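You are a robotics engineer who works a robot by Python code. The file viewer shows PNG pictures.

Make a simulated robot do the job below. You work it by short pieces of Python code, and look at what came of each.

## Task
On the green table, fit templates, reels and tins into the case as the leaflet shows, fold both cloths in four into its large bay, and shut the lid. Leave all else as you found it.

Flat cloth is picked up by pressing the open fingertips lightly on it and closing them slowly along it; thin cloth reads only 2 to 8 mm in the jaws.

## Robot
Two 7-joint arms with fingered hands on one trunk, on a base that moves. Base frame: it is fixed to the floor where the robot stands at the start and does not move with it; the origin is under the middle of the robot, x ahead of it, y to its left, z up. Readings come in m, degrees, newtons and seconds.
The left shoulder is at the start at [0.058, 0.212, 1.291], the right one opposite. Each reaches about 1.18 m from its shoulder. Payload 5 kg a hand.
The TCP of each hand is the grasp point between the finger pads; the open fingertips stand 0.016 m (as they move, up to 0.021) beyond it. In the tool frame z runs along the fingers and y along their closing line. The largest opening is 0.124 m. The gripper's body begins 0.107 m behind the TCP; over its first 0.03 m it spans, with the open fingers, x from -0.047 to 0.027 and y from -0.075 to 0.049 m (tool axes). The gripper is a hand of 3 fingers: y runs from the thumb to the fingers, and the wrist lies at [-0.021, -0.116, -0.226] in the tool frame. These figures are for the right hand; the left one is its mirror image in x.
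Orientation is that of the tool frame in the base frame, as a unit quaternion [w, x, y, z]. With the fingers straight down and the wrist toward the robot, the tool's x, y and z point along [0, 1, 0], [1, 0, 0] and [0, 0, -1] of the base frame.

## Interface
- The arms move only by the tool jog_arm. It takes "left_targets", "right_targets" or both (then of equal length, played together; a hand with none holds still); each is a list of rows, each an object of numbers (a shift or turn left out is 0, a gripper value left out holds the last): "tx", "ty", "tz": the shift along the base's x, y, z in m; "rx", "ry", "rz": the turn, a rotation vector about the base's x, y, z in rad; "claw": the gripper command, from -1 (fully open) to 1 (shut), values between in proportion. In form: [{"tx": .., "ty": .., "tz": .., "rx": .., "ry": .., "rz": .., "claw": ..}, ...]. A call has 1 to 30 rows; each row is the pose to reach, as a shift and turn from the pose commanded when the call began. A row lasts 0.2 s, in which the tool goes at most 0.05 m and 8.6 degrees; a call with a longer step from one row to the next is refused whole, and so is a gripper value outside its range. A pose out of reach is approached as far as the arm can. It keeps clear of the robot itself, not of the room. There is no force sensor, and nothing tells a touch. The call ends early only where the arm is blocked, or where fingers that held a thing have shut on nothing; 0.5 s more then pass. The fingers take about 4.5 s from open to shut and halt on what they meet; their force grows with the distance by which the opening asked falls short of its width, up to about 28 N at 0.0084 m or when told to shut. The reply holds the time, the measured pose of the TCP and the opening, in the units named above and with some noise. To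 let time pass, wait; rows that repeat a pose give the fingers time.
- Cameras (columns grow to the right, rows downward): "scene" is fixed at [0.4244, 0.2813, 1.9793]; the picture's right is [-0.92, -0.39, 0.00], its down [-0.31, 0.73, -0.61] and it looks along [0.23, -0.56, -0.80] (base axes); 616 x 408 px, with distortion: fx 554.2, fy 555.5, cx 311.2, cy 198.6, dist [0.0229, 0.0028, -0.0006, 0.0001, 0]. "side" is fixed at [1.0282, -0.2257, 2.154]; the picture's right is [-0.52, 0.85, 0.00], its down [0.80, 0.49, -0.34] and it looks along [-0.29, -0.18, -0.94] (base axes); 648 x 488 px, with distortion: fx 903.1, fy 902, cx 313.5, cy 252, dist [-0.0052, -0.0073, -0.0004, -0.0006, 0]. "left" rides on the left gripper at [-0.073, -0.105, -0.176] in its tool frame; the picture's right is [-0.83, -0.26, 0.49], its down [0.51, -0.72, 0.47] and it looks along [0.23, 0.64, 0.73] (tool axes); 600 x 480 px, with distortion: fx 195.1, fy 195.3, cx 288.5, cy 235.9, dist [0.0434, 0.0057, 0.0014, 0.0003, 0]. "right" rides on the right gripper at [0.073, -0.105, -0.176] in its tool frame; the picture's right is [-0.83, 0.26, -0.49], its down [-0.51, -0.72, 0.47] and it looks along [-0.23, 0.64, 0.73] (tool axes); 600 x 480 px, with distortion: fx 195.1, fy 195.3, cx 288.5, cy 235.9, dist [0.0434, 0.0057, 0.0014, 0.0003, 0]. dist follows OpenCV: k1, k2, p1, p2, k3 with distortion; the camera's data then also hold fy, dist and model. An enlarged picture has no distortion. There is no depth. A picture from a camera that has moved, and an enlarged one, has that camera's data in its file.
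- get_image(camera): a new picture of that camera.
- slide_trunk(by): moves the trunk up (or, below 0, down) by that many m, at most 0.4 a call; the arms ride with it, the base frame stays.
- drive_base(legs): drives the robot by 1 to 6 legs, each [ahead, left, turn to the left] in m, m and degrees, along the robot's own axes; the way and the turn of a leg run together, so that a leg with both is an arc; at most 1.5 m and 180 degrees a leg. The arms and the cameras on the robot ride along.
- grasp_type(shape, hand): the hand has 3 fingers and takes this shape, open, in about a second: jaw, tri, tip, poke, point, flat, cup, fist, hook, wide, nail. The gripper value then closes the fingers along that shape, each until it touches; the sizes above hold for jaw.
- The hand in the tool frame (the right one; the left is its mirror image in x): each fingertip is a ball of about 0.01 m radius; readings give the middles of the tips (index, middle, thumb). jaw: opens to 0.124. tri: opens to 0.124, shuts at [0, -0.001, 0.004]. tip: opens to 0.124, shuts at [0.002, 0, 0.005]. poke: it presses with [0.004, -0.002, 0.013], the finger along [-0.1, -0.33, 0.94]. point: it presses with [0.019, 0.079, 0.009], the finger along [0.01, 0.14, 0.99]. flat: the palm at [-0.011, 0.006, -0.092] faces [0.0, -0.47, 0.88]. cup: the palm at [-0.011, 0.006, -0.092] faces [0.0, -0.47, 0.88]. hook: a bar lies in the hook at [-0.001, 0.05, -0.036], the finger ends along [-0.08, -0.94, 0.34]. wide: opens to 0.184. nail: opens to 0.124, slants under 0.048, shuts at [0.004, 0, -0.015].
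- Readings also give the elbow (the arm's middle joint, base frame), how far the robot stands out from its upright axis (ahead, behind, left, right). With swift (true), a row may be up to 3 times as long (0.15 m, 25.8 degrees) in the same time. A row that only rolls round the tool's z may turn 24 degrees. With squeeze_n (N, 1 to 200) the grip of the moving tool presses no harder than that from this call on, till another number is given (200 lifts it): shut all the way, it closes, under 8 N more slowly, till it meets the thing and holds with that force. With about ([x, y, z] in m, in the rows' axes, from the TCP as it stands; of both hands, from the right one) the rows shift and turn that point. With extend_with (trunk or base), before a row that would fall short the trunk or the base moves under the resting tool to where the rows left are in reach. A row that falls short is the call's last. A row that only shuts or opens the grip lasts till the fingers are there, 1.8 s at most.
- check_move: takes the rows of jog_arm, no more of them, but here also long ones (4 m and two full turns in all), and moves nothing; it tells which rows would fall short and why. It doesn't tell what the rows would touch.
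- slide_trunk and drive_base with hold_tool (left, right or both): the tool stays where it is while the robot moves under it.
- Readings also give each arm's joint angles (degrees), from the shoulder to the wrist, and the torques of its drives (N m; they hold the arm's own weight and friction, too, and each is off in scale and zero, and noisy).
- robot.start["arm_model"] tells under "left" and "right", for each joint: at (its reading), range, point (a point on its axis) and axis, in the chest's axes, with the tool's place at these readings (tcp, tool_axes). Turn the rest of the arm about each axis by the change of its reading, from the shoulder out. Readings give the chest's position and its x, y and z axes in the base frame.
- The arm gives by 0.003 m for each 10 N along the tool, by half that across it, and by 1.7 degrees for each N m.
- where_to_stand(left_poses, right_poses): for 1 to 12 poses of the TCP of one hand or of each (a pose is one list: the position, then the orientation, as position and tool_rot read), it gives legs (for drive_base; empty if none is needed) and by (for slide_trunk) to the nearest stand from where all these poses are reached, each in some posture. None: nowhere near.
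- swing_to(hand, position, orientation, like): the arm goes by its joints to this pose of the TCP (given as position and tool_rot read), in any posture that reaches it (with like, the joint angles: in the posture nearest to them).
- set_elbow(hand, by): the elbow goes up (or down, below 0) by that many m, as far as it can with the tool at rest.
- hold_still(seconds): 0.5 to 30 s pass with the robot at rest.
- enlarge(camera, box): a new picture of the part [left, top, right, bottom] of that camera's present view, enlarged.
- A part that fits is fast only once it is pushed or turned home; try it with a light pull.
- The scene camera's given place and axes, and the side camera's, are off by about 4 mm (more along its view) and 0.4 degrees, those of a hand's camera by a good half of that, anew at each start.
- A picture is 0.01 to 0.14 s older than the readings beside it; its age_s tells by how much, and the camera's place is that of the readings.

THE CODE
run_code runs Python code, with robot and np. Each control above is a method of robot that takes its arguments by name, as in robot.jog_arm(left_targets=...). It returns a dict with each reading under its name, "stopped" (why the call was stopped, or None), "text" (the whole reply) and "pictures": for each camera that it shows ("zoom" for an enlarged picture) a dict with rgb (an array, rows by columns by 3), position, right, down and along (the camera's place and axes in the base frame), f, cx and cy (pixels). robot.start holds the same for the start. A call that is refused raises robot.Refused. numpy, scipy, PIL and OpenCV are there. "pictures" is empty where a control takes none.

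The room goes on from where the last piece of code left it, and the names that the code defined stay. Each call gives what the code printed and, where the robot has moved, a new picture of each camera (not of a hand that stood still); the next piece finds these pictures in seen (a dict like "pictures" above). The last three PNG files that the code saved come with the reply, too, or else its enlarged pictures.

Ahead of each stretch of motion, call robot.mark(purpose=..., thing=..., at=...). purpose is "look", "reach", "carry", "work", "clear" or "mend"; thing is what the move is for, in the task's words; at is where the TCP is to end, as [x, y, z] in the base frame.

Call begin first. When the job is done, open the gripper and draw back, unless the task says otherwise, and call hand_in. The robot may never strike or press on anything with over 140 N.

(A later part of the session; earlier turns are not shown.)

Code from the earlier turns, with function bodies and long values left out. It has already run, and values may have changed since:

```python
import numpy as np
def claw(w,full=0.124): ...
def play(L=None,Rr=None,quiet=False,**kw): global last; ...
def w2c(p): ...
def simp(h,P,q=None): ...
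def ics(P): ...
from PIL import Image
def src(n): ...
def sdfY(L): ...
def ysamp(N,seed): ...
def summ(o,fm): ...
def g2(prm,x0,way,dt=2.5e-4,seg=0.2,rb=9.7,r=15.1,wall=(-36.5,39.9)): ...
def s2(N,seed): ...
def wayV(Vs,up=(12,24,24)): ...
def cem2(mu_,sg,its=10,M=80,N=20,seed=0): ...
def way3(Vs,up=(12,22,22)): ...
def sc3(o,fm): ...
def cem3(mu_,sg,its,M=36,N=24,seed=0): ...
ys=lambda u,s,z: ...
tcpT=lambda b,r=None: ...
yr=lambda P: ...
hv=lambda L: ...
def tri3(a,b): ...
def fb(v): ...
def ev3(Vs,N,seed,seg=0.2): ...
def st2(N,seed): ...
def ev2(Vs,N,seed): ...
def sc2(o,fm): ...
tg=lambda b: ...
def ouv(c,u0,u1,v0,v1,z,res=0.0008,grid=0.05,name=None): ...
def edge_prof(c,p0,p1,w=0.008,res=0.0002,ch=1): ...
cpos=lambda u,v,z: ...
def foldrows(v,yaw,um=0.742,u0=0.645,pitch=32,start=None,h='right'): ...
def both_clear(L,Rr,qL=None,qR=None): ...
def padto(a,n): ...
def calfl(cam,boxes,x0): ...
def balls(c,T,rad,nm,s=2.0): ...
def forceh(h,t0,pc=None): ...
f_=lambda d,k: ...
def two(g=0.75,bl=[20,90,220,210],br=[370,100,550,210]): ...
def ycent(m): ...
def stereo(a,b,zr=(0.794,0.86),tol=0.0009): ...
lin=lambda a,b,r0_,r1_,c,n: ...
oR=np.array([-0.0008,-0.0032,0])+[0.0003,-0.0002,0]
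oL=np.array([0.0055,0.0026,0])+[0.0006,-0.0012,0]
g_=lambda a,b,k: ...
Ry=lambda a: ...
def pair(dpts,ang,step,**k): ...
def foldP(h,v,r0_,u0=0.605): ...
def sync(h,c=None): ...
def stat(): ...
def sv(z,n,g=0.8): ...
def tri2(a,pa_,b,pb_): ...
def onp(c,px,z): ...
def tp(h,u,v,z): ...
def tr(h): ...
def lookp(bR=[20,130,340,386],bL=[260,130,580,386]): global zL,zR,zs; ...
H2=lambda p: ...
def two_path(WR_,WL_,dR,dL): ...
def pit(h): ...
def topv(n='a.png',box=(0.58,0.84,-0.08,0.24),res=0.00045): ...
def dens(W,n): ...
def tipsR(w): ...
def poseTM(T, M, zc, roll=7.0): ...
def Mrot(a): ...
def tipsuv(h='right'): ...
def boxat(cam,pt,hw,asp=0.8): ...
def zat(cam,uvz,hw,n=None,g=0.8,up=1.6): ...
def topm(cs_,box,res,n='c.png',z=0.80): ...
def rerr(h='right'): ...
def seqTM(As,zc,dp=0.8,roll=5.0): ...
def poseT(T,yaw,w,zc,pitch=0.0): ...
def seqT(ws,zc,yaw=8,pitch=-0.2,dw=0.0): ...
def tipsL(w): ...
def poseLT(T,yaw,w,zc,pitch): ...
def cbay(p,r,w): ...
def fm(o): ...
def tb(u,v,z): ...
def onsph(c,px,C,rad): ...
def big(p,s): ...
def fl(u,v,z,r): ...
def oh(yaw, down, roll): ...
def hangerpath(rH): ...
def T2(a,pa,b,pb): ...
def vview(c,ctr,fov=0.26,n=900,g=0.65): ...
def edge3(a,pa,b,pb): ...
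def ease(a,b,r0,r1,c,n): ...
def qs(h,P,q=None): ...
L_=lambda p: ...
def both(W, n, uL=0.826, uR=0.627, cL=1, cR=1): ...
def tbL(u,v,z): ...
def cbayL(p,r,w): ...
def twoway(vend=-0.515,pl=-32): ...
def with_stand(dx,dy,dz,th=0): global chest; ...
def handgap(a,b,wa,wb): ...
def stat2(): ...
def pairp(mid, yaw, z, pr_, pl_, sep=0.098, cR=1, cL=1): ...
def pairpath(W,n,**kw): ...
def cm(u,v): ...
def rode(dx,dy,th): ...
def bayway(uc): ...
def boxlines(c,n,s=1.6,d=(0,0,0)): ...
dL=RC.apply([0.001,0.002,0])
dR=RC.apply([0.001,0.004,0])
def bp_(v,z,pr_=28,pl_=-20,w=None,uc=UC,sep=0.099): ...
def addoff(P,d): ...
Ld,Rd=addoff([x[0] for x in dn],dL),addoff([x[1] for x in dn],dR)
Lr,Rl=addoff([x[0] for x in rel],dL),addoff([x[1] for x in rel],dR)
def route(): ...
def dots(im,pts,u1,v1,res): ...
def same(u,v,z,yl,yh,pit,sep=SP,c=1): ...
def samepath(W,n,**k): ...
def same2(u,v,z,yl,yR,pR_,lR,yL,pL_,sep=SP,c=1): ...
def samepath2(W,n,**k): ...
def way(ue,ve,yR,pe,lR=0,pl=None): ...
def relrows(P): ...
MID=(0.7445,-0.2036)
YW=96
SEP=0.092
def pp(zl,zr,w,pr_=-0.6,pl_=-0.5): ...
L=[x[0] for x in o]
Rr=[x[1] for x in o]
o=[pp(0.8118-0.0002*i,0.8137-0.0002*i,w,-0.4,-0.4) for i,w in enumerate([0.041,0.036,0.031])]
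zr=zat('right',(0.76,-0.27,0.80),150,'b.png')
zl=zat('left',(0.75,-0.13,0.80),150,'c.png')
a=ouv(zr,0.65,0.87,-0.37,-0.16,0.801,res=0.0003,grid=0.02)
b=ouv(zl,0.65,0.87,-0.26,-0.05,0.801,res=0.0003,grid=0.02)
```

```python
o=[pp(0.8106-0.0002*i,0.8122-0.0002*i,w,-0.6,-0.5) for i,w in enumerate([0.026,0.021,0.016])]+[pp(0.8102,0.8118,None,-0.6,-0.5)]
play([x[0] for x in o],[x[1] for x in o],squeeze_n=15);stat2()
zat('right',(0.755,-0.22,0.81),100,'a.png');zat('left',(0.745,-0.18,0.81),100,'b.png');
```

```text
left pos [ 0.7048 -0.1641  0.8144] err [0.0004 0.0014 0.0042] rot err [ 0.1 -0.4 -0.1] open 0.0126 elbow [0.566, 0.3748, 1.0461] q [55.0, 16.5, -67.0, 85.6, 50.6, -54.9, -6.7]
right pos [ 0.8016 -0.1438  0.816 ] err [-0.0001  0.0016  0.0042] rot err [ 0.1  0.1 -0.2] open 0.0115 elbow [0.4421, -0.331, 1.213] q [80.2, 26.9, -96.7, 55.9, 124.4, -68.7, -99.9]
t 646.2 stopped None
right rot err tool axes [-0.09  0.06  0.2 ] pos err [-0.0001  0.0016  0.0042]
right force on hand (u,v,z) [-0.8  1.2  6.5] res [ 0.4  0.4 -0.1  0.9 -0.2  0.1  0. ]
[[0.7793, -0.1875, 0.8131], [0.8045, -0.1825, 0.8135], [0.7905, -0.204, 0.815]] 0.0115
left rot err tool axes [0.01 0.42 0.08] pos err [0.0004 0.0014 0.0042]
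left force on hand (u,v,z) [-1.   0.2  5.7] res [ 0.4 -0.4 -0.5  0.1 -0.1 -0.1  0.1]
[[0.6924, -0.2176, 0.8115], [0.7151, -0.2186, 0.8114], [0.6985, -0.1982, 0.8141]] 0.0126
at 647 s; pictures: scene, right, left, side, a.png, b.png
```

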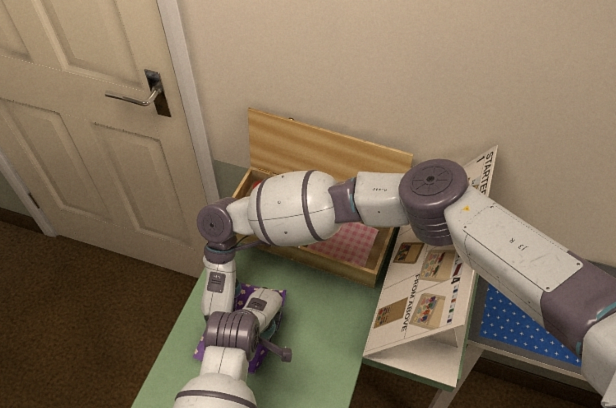

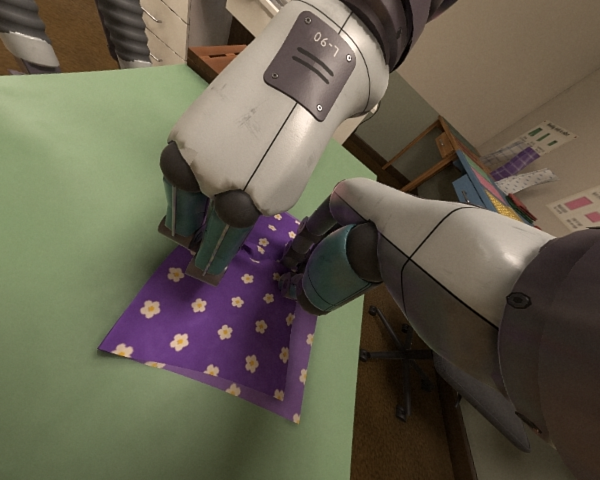

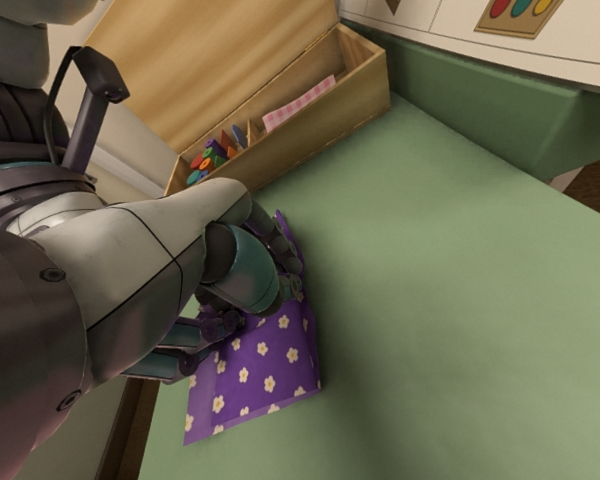

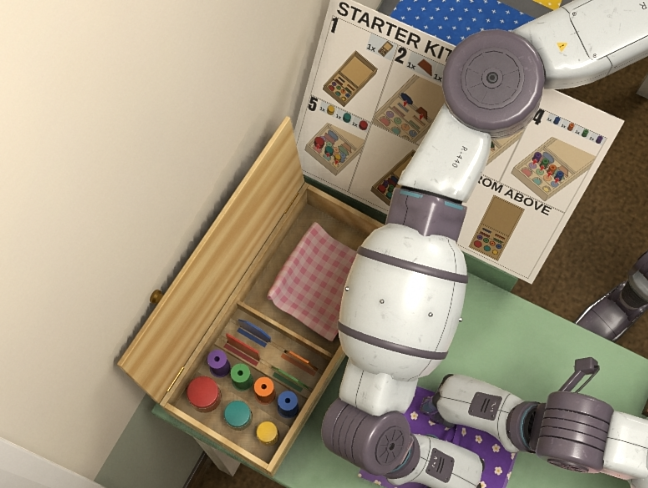

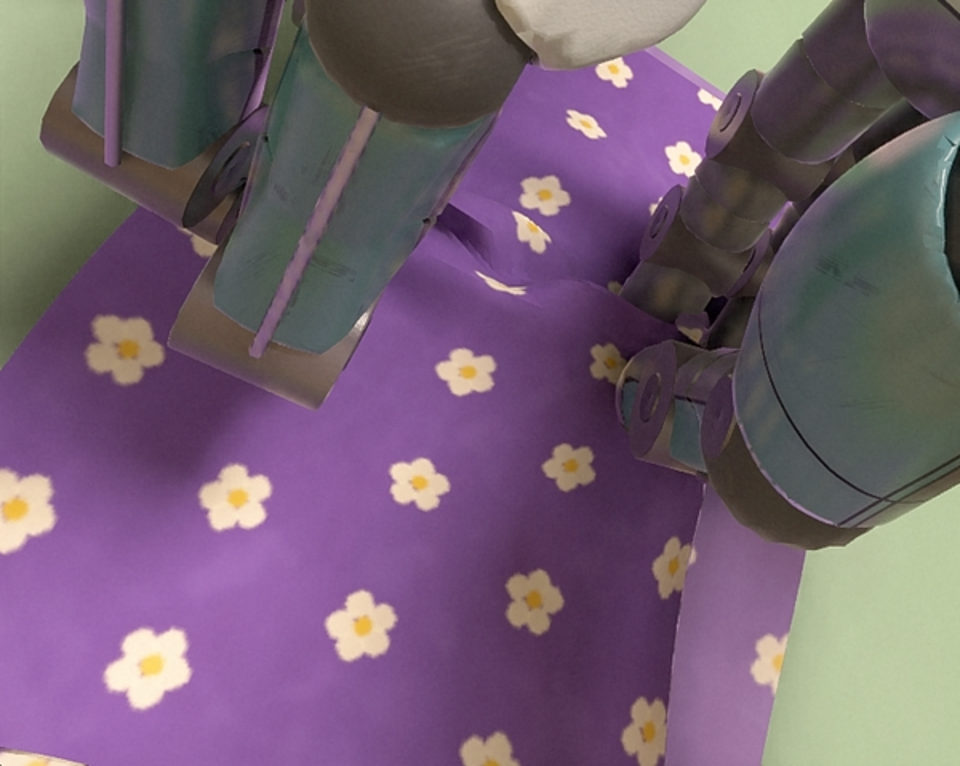

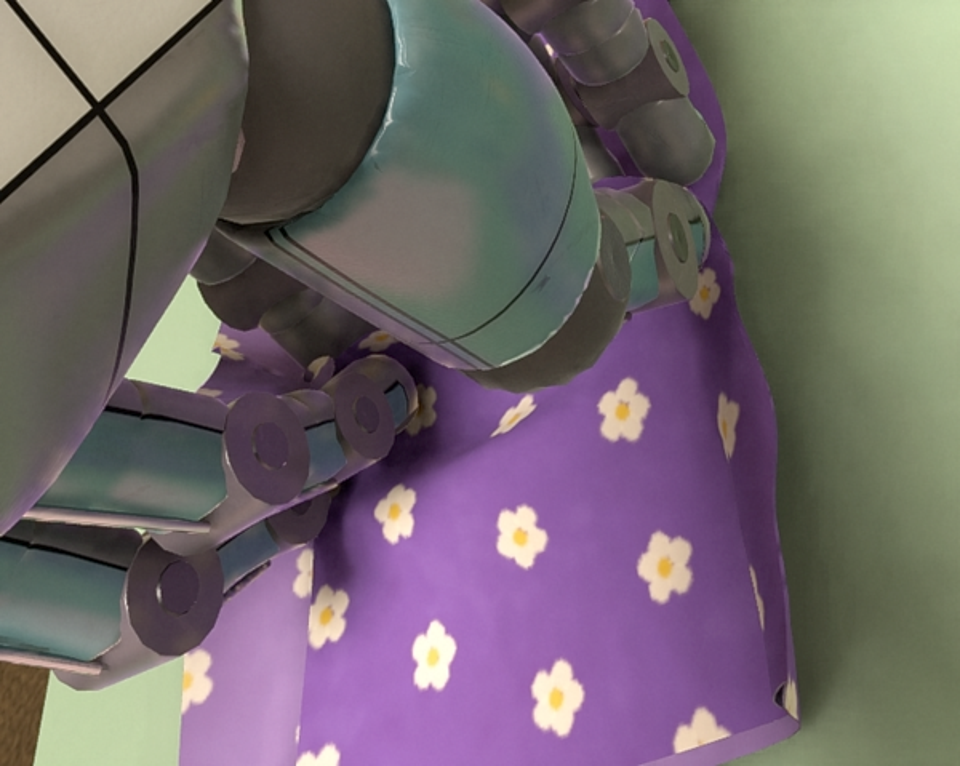

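```python
zr=zat('right',(0.76,-0.25,0.80),150);zl=zat('left',(0.75,-0.15,0.80),150)
a=ouv(zr,0.65,0.87,-0.34,-0.13,0.801,res=0.0003,grid=0.02);b=ouv(zl,0.65,0.87,-0.28,-0.07,0.801,res=0.0003,grid=0.02)
for im,v1 in((a,-0.13),(b,-0.07)):
    dots(im,tipsuv('right'),0.87,v1,0.0003);dots(im,tipsuv('left'),0.87,v1,0.0003)
Image.fromarray(np.hstack([b,a])).save('a.png')
zat('side',(0.74,-0.20,0.81),60,'b.png',g=0.6);zat('scene',(0.72,-0.20,0.81),55,'c.png',g=0.6);
```

```text
at 647 s; pictures: a.png, b.png, c.png
```

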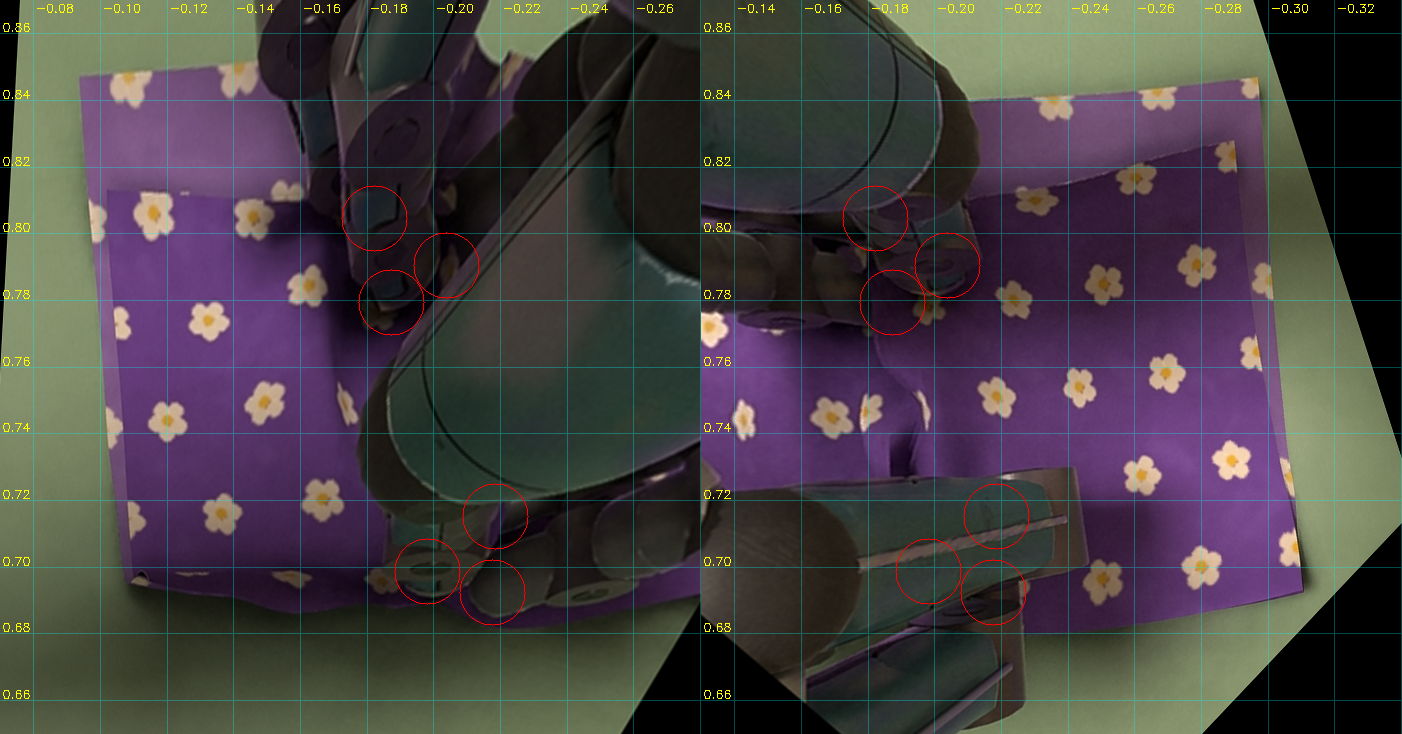

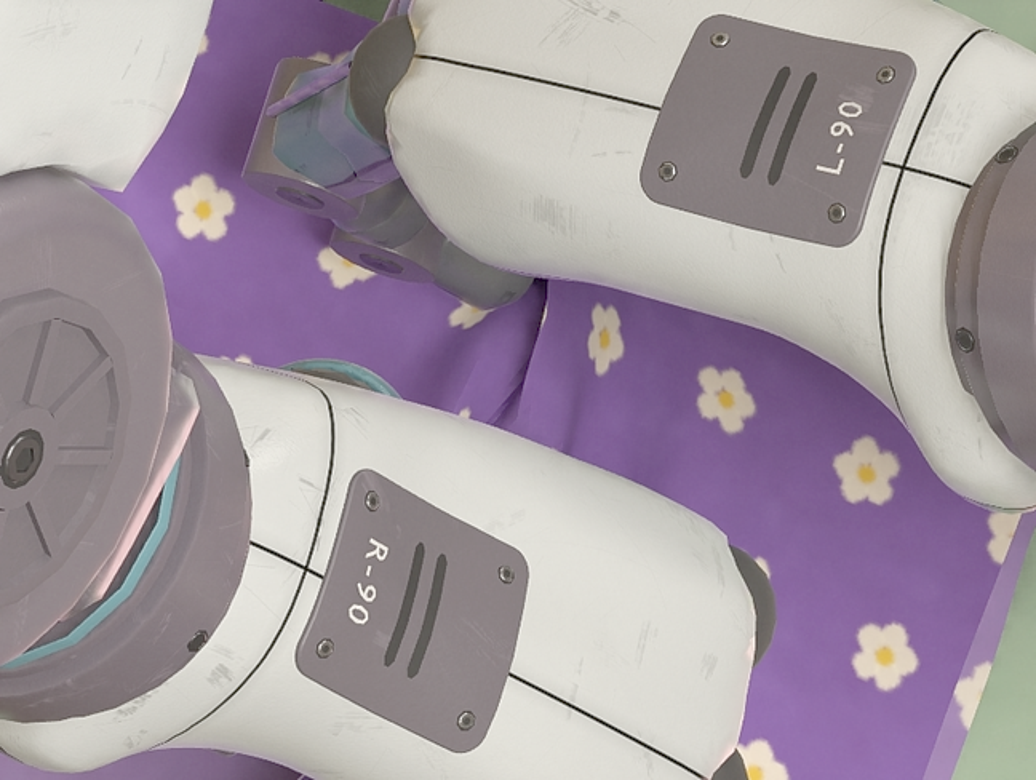

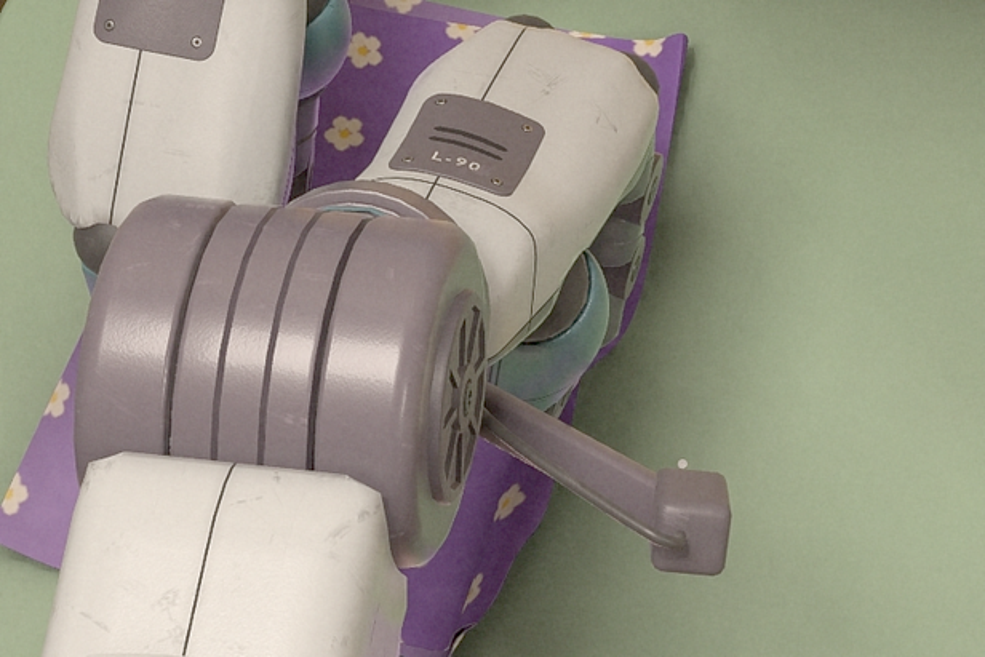

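```python
W=[(*MID,YW,0.812,-0.6,-0.5),(*MID,YW,0.835,0,0),(MID[0]-0.002,MID[1],YW-1,0.875,0,0)]
L,Rr=pairpath(W,6,sep=SEP)
robot.mark(purpose='work',thing='purple cloth',at=[float(x) for x in Rr[-1][0]])
play(L,Rr,squeeze_n=15)
zat('right',(0.755,-0.21,0.83),100,'a.png',g=0.65);zat('left',(0.745,-0.19,0.83),100,'b.png',g=0.65);zat('scene',(0.73,-0.20,0.83),55,'c.png',g=0.6);
```

```text
left pos [ 0.7025 -0.1643  0.8756] err [0.0003 0.0006 0.0006] rot err [-0.1 -0.4  0.1] open 0.0042 elbow [0.5831, 0.378, 1.0651] q [57.9, 17.4, -65.4, 90.8, 52.2, -60.7, -4.4]
right pos [ 0.8004 -0.1449  0.8762] err [0.0006 0.0014 0.0012] rot err [0.  0.  0.1] open 0.0046 elbow [0.433, -0.357, 1.2479] q [84.6, 30.6, -96.7, 63.6, 123.6, -68.9, -93.8]
t 649.3 stopped None
at 652 s; pictures: scene, right, left, side, a.png, b.png, c.png
```

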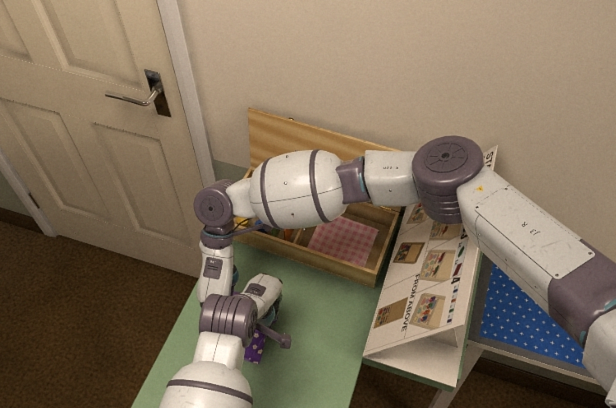

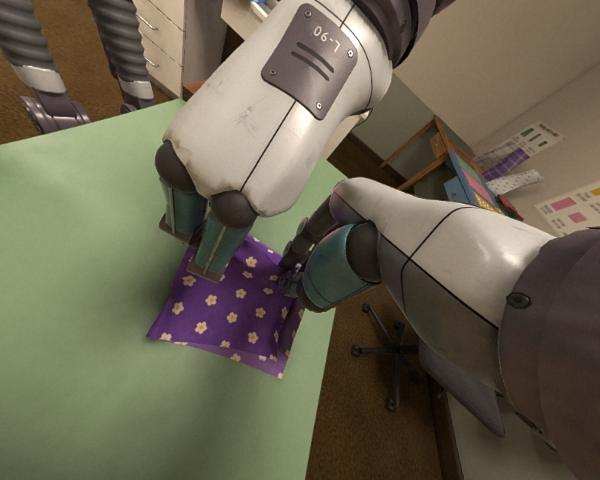

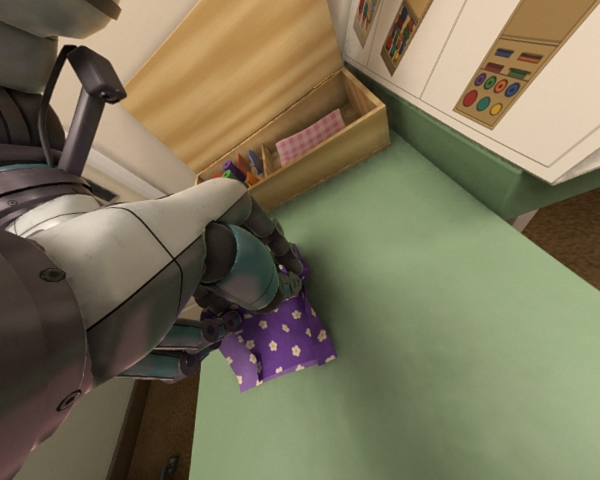

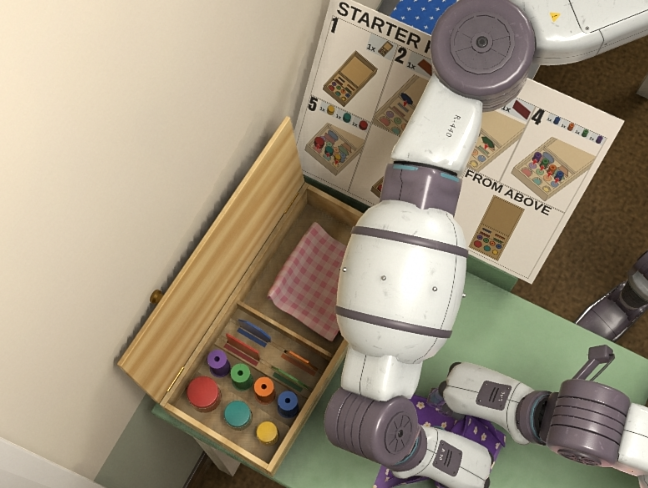

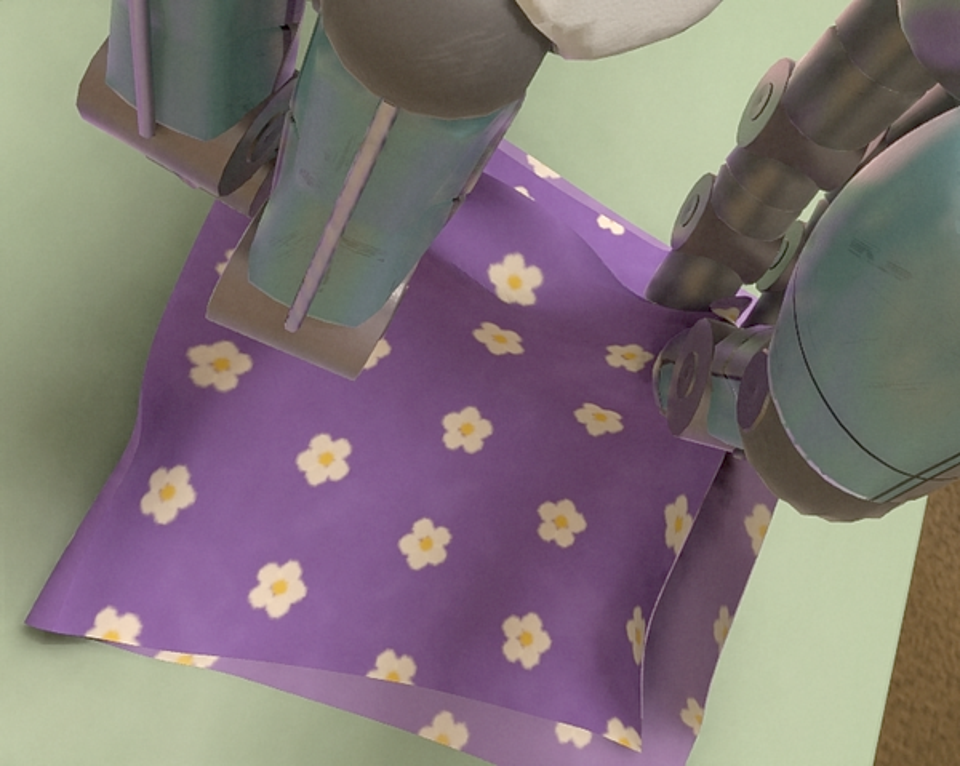

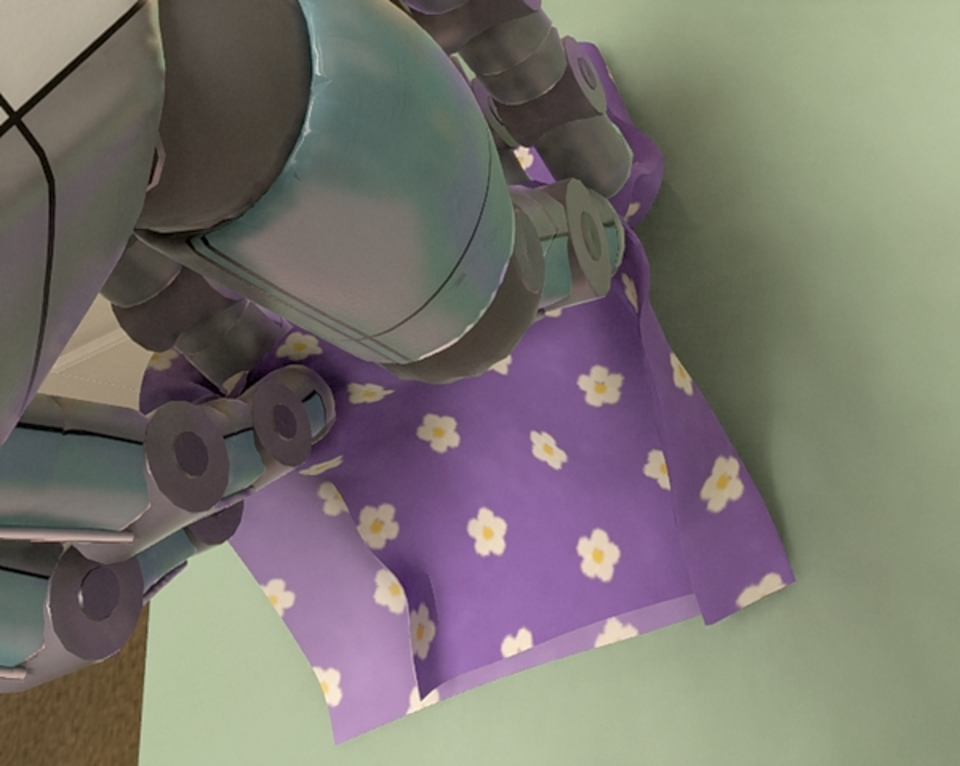

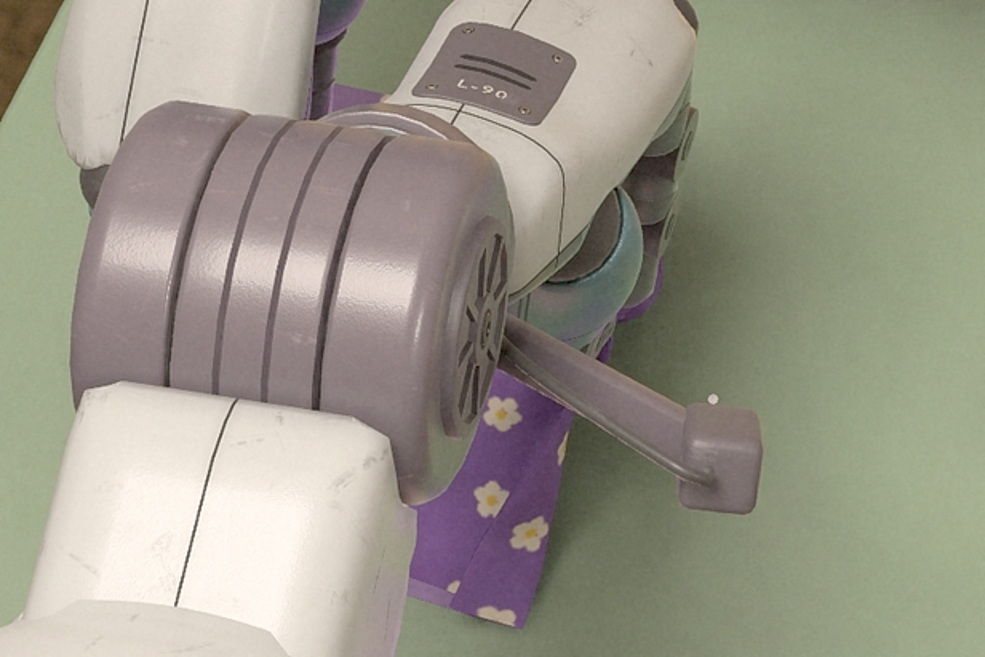

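```python
W=[(MID[0]-0.002,MID[1],YW-1,0.875,0,0),(0.735,-0.204,94,0.92,2,-2),(0.70,-0.21,91,0.952,6,-5),(0.655,-0.235,89,0.955,12,-10)]
L,Rr=pairpath(W,9,sep=SEP)
ok=simp('left',L) and simp('right',Rr);both_clear(L,Rr);print(min(handgap(a,b,0.005,0.005) for a,b in zip(L,Rr)))
if ok:
    robot.mark(purpose='carry',thing='purple cloth',at=[float(x) for x in Rr[-1][0]])
    play(L,Rr,squeeze_n=15)
    zat('right',(0.66,-0.235,0.89),100,'a.png',g=0.65);zat('left',(0.66,-0.235,0.89),100,'b.png',g=0.65);zat('scene',(0.66,-0.235,0.88),60,'c.png',g=0.6);
```

```text
sim left clear [0.369 0.171 0.335 0.129] at [8 8 8 0] of 9 margin 40 j4 err 0.0000 q [ 56.  18. -64. 104.  52. -59.  -1.]
sim right clear [0.09  0.06  0.208 0.208] at [8 0 0 0] of 9 margin 41 j5 err 0.0001 q [  96.   45. -104.   90.  111.  -63.  -71.]
arms apart 0.029 at row 5 spheres [18. 18.]
0.018329572819884985
left pos [ 0.6161 -0.1964  0.9548] err [-0.0003  0.0005 -0.0002] rot err [ 0.  -0.  -0.1] open 0.0042 elbow [0.576, 0.386, 1.0569] q [56.4, 18.1, -64.3, 104.0, 51.7, -59.1, -1.2]
right pos [ 0.7156 -0.187   0.9552] err [0.0007 0.0009 0.0002] rot err [ 0.1  0.  -0.1] open 0.0046 elbow [0.3591, -0.4379, 1.3309] q [95.9, 44.5, -104.2, 90.3, 111.6, -62.8, -71.3]
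t 654.9 stopped None
at 657 s; pictures: scene, right, left, side, a.png, b.png, c.png
```

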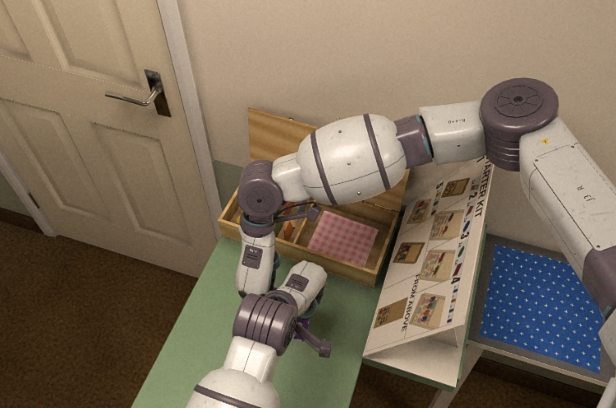

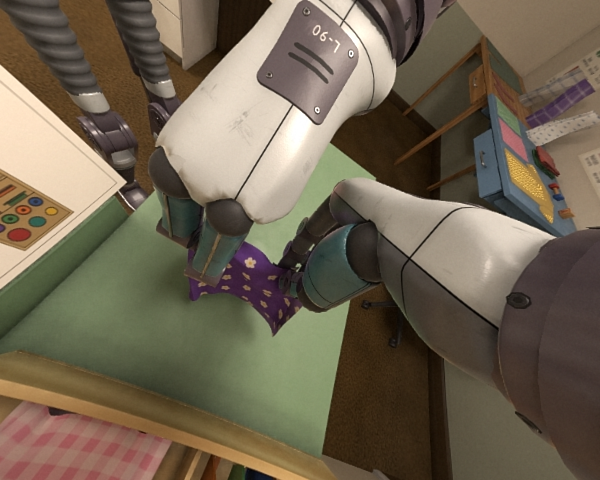

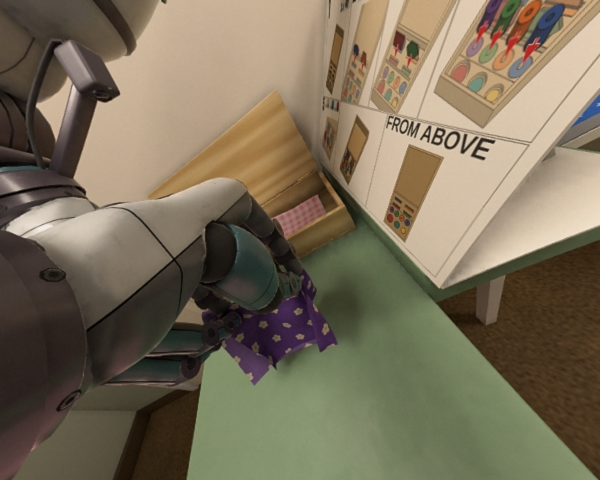

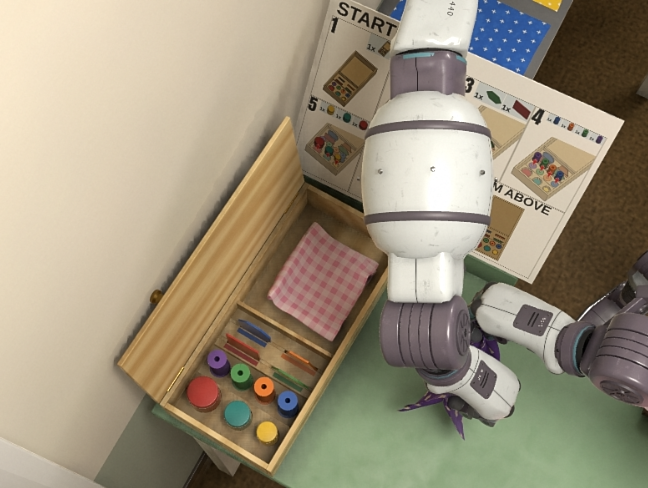

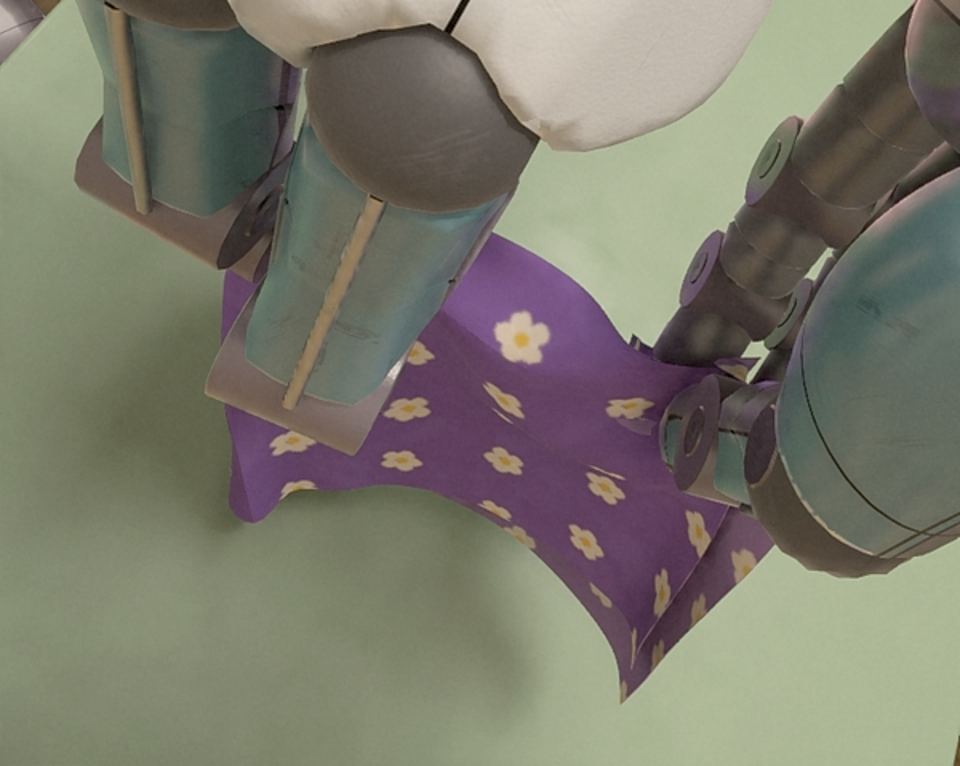

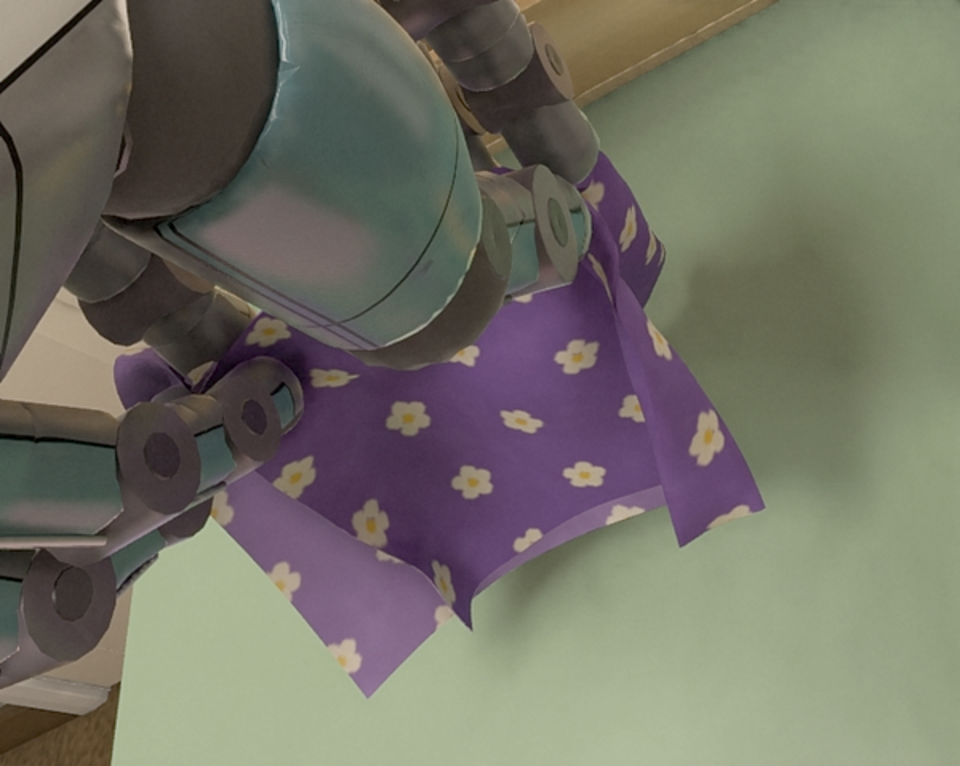

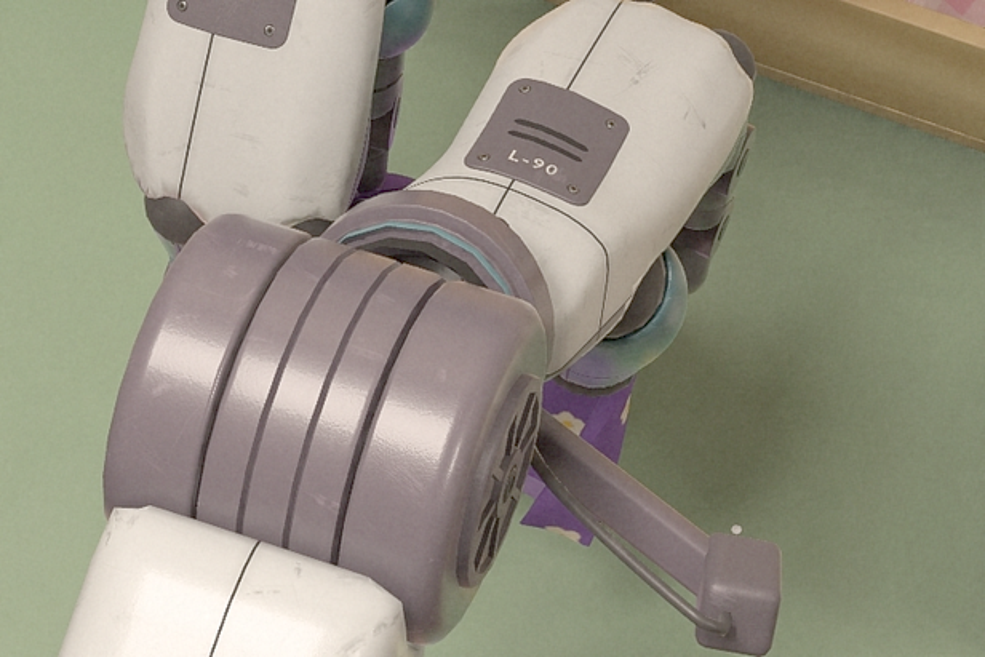

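```python
zs=zat('side',(0.67,-0.235,0.87),75,'a.png',g=0.6)
E1=zat('right',(0.66,-0.235,0.88),100,'b.png',g=0.6);E2=zat('left',(0.66,-0.235,0.88),100,'c.png',g=0.6);E3=zat('scene',(0.66,-0.235,0.88),60)
print(tipsuv('right').round(4),tipsuv('left').round(4))
```

```text
[[ 0.6925 -0.2252  0.9492]
 [ 0.7173 -0.2278  0.9509]
 [ 0.7017 -0.2416  0.9563]] [[ 0.6002 -0.243   0.9517]
 [ 0.6233 -0.242   0.9533]
 [ 0.6086 -0.2269  0.9523]]
at 657 s; pictures: a.png, b.png, c.png
```

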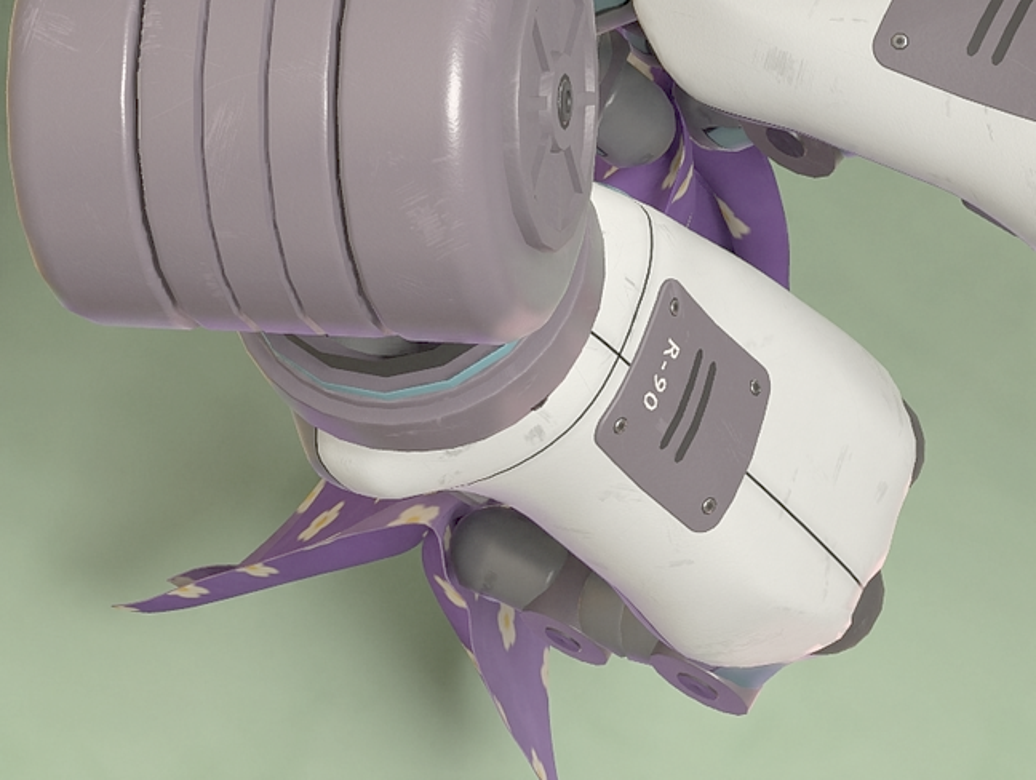

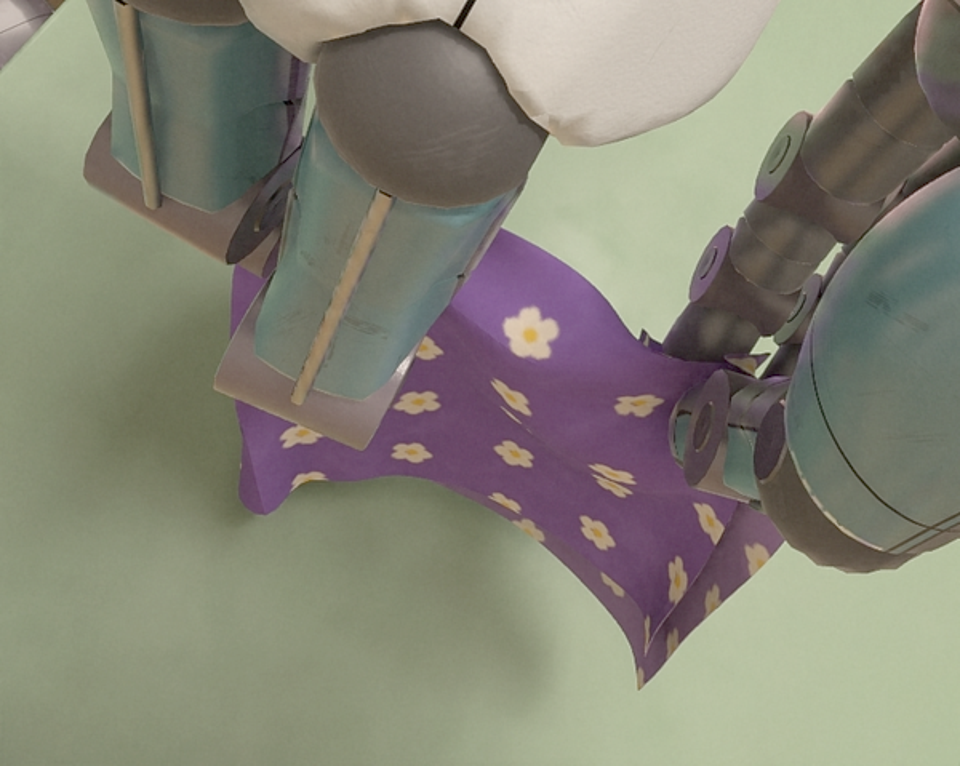

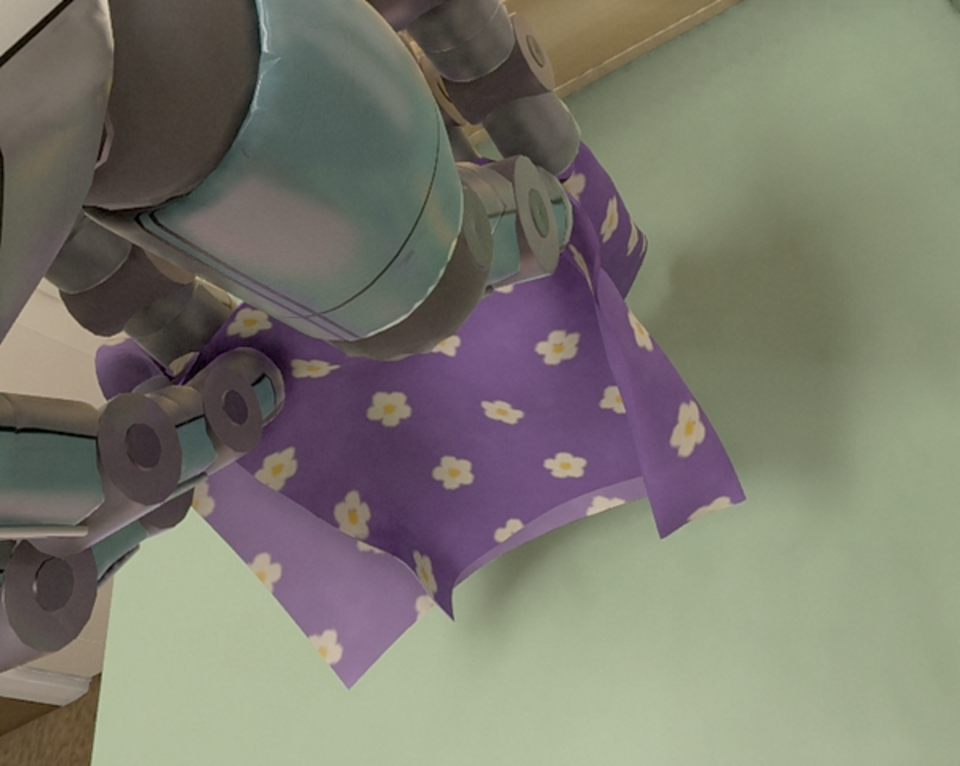

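```python
def cc(P,o): 
    return [(*np.round(np.ravel(ics(w2c(p+o))),3),round(c,2)) for p,r,c in P]
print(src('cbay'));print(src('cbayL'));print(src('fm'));print(dR,dL)
print('Ld');[print(x) for x in cc(Ld,oL)];print('Rd');[print(x) for x in cc(Rd,oR)]
print('Lr');[print(x) for x in cc(Lr,oL)];print('Rl');[print(x) for x in cc(Rl,oR)]
P1=zat('side',(0.61,-0.48,0.815),85,'a.png',g=0.7);P2=zat('scene',(0.61,-0.48,0.815),50,'b.png',g=0.7)
```

```text
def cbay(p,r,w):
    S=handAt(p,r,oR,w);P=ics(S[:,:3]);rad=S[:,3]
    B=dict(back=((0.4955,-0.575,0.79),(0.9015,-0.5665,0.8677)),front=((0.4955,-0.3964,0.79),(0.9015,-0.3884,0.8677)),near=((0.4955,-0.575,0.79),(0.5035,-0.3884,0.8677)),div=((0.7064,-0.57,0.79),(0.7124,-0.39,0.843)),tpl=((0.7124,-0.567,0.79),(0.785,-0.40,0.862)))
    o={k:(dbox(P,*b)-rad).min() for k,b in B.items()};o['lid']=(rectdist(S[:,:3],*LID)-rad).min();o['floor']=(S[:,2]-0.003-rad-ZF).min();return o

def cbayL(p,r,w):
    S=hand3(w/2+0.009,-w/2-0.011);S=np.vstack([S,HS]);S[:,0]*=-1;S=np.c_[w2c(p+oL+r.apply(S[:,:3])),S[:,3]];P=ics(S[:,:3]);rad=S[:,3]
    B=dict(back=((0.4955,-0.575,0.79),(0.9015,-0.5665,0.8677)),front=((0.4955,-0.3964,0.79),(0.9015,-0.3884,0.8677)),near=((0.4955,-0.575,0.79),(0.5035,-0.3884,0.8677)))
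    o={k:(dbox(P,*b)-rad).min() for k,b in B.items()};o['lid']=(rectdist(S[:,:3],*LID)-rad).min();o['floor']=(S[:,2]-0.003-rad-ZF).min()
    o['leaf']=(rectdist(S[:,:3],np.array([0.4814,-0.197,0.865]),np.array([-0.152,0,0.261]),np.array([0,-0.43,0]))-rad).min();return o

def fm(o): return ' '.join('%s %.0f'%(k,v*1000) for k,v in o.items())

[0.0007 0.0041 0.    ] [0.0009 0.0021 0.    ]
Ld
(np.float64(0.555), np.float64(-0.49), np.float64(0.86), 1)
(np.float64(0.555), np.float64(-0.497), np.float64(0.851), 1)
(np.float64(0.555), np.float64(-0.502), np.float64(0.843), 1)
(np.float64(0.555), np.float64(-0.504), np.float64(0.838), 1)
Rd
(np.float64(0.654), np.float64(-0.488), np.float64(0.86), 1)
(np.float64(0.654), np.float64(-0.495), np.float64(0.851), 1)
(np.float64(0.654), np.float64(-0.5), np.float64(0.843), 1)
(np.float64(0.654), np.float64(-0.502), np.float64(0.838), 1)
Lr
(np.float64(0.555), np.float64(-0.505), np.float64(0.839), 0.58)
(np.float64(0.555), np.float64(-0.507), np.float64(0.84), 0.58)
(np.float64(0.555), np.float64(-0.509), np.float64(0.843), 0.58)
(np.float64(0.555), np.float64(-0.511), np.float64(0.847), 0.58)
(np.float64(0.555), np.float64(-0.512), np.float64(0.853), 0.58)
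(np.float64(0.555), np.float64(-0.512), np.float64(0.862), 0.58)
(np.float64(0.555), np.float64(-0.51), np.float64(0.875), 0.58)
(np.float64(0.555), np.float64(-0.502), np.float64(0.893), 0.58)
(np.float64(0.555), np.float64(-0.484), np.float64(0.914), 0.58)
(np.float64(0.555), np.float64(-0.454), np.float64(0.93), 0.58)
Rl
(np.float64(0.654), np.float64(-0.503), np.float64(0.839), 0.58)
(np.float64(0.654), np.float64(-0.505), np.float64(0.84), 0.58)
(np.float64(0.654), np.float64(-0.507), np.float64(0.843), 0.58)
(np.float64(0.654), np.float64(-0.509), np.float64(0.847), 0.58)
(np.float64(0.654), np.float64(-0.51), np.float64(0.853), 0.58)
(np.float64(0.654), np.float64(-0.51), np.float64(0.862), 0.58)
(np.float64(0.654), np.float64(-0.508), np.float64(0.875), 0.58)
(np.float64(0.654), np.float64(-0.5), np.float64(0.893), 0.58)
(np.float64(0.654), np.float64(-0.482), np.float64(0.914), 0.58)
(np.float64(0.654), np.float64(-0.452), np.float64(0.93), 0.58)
at 657 s; pictures: a.png, b.png
```

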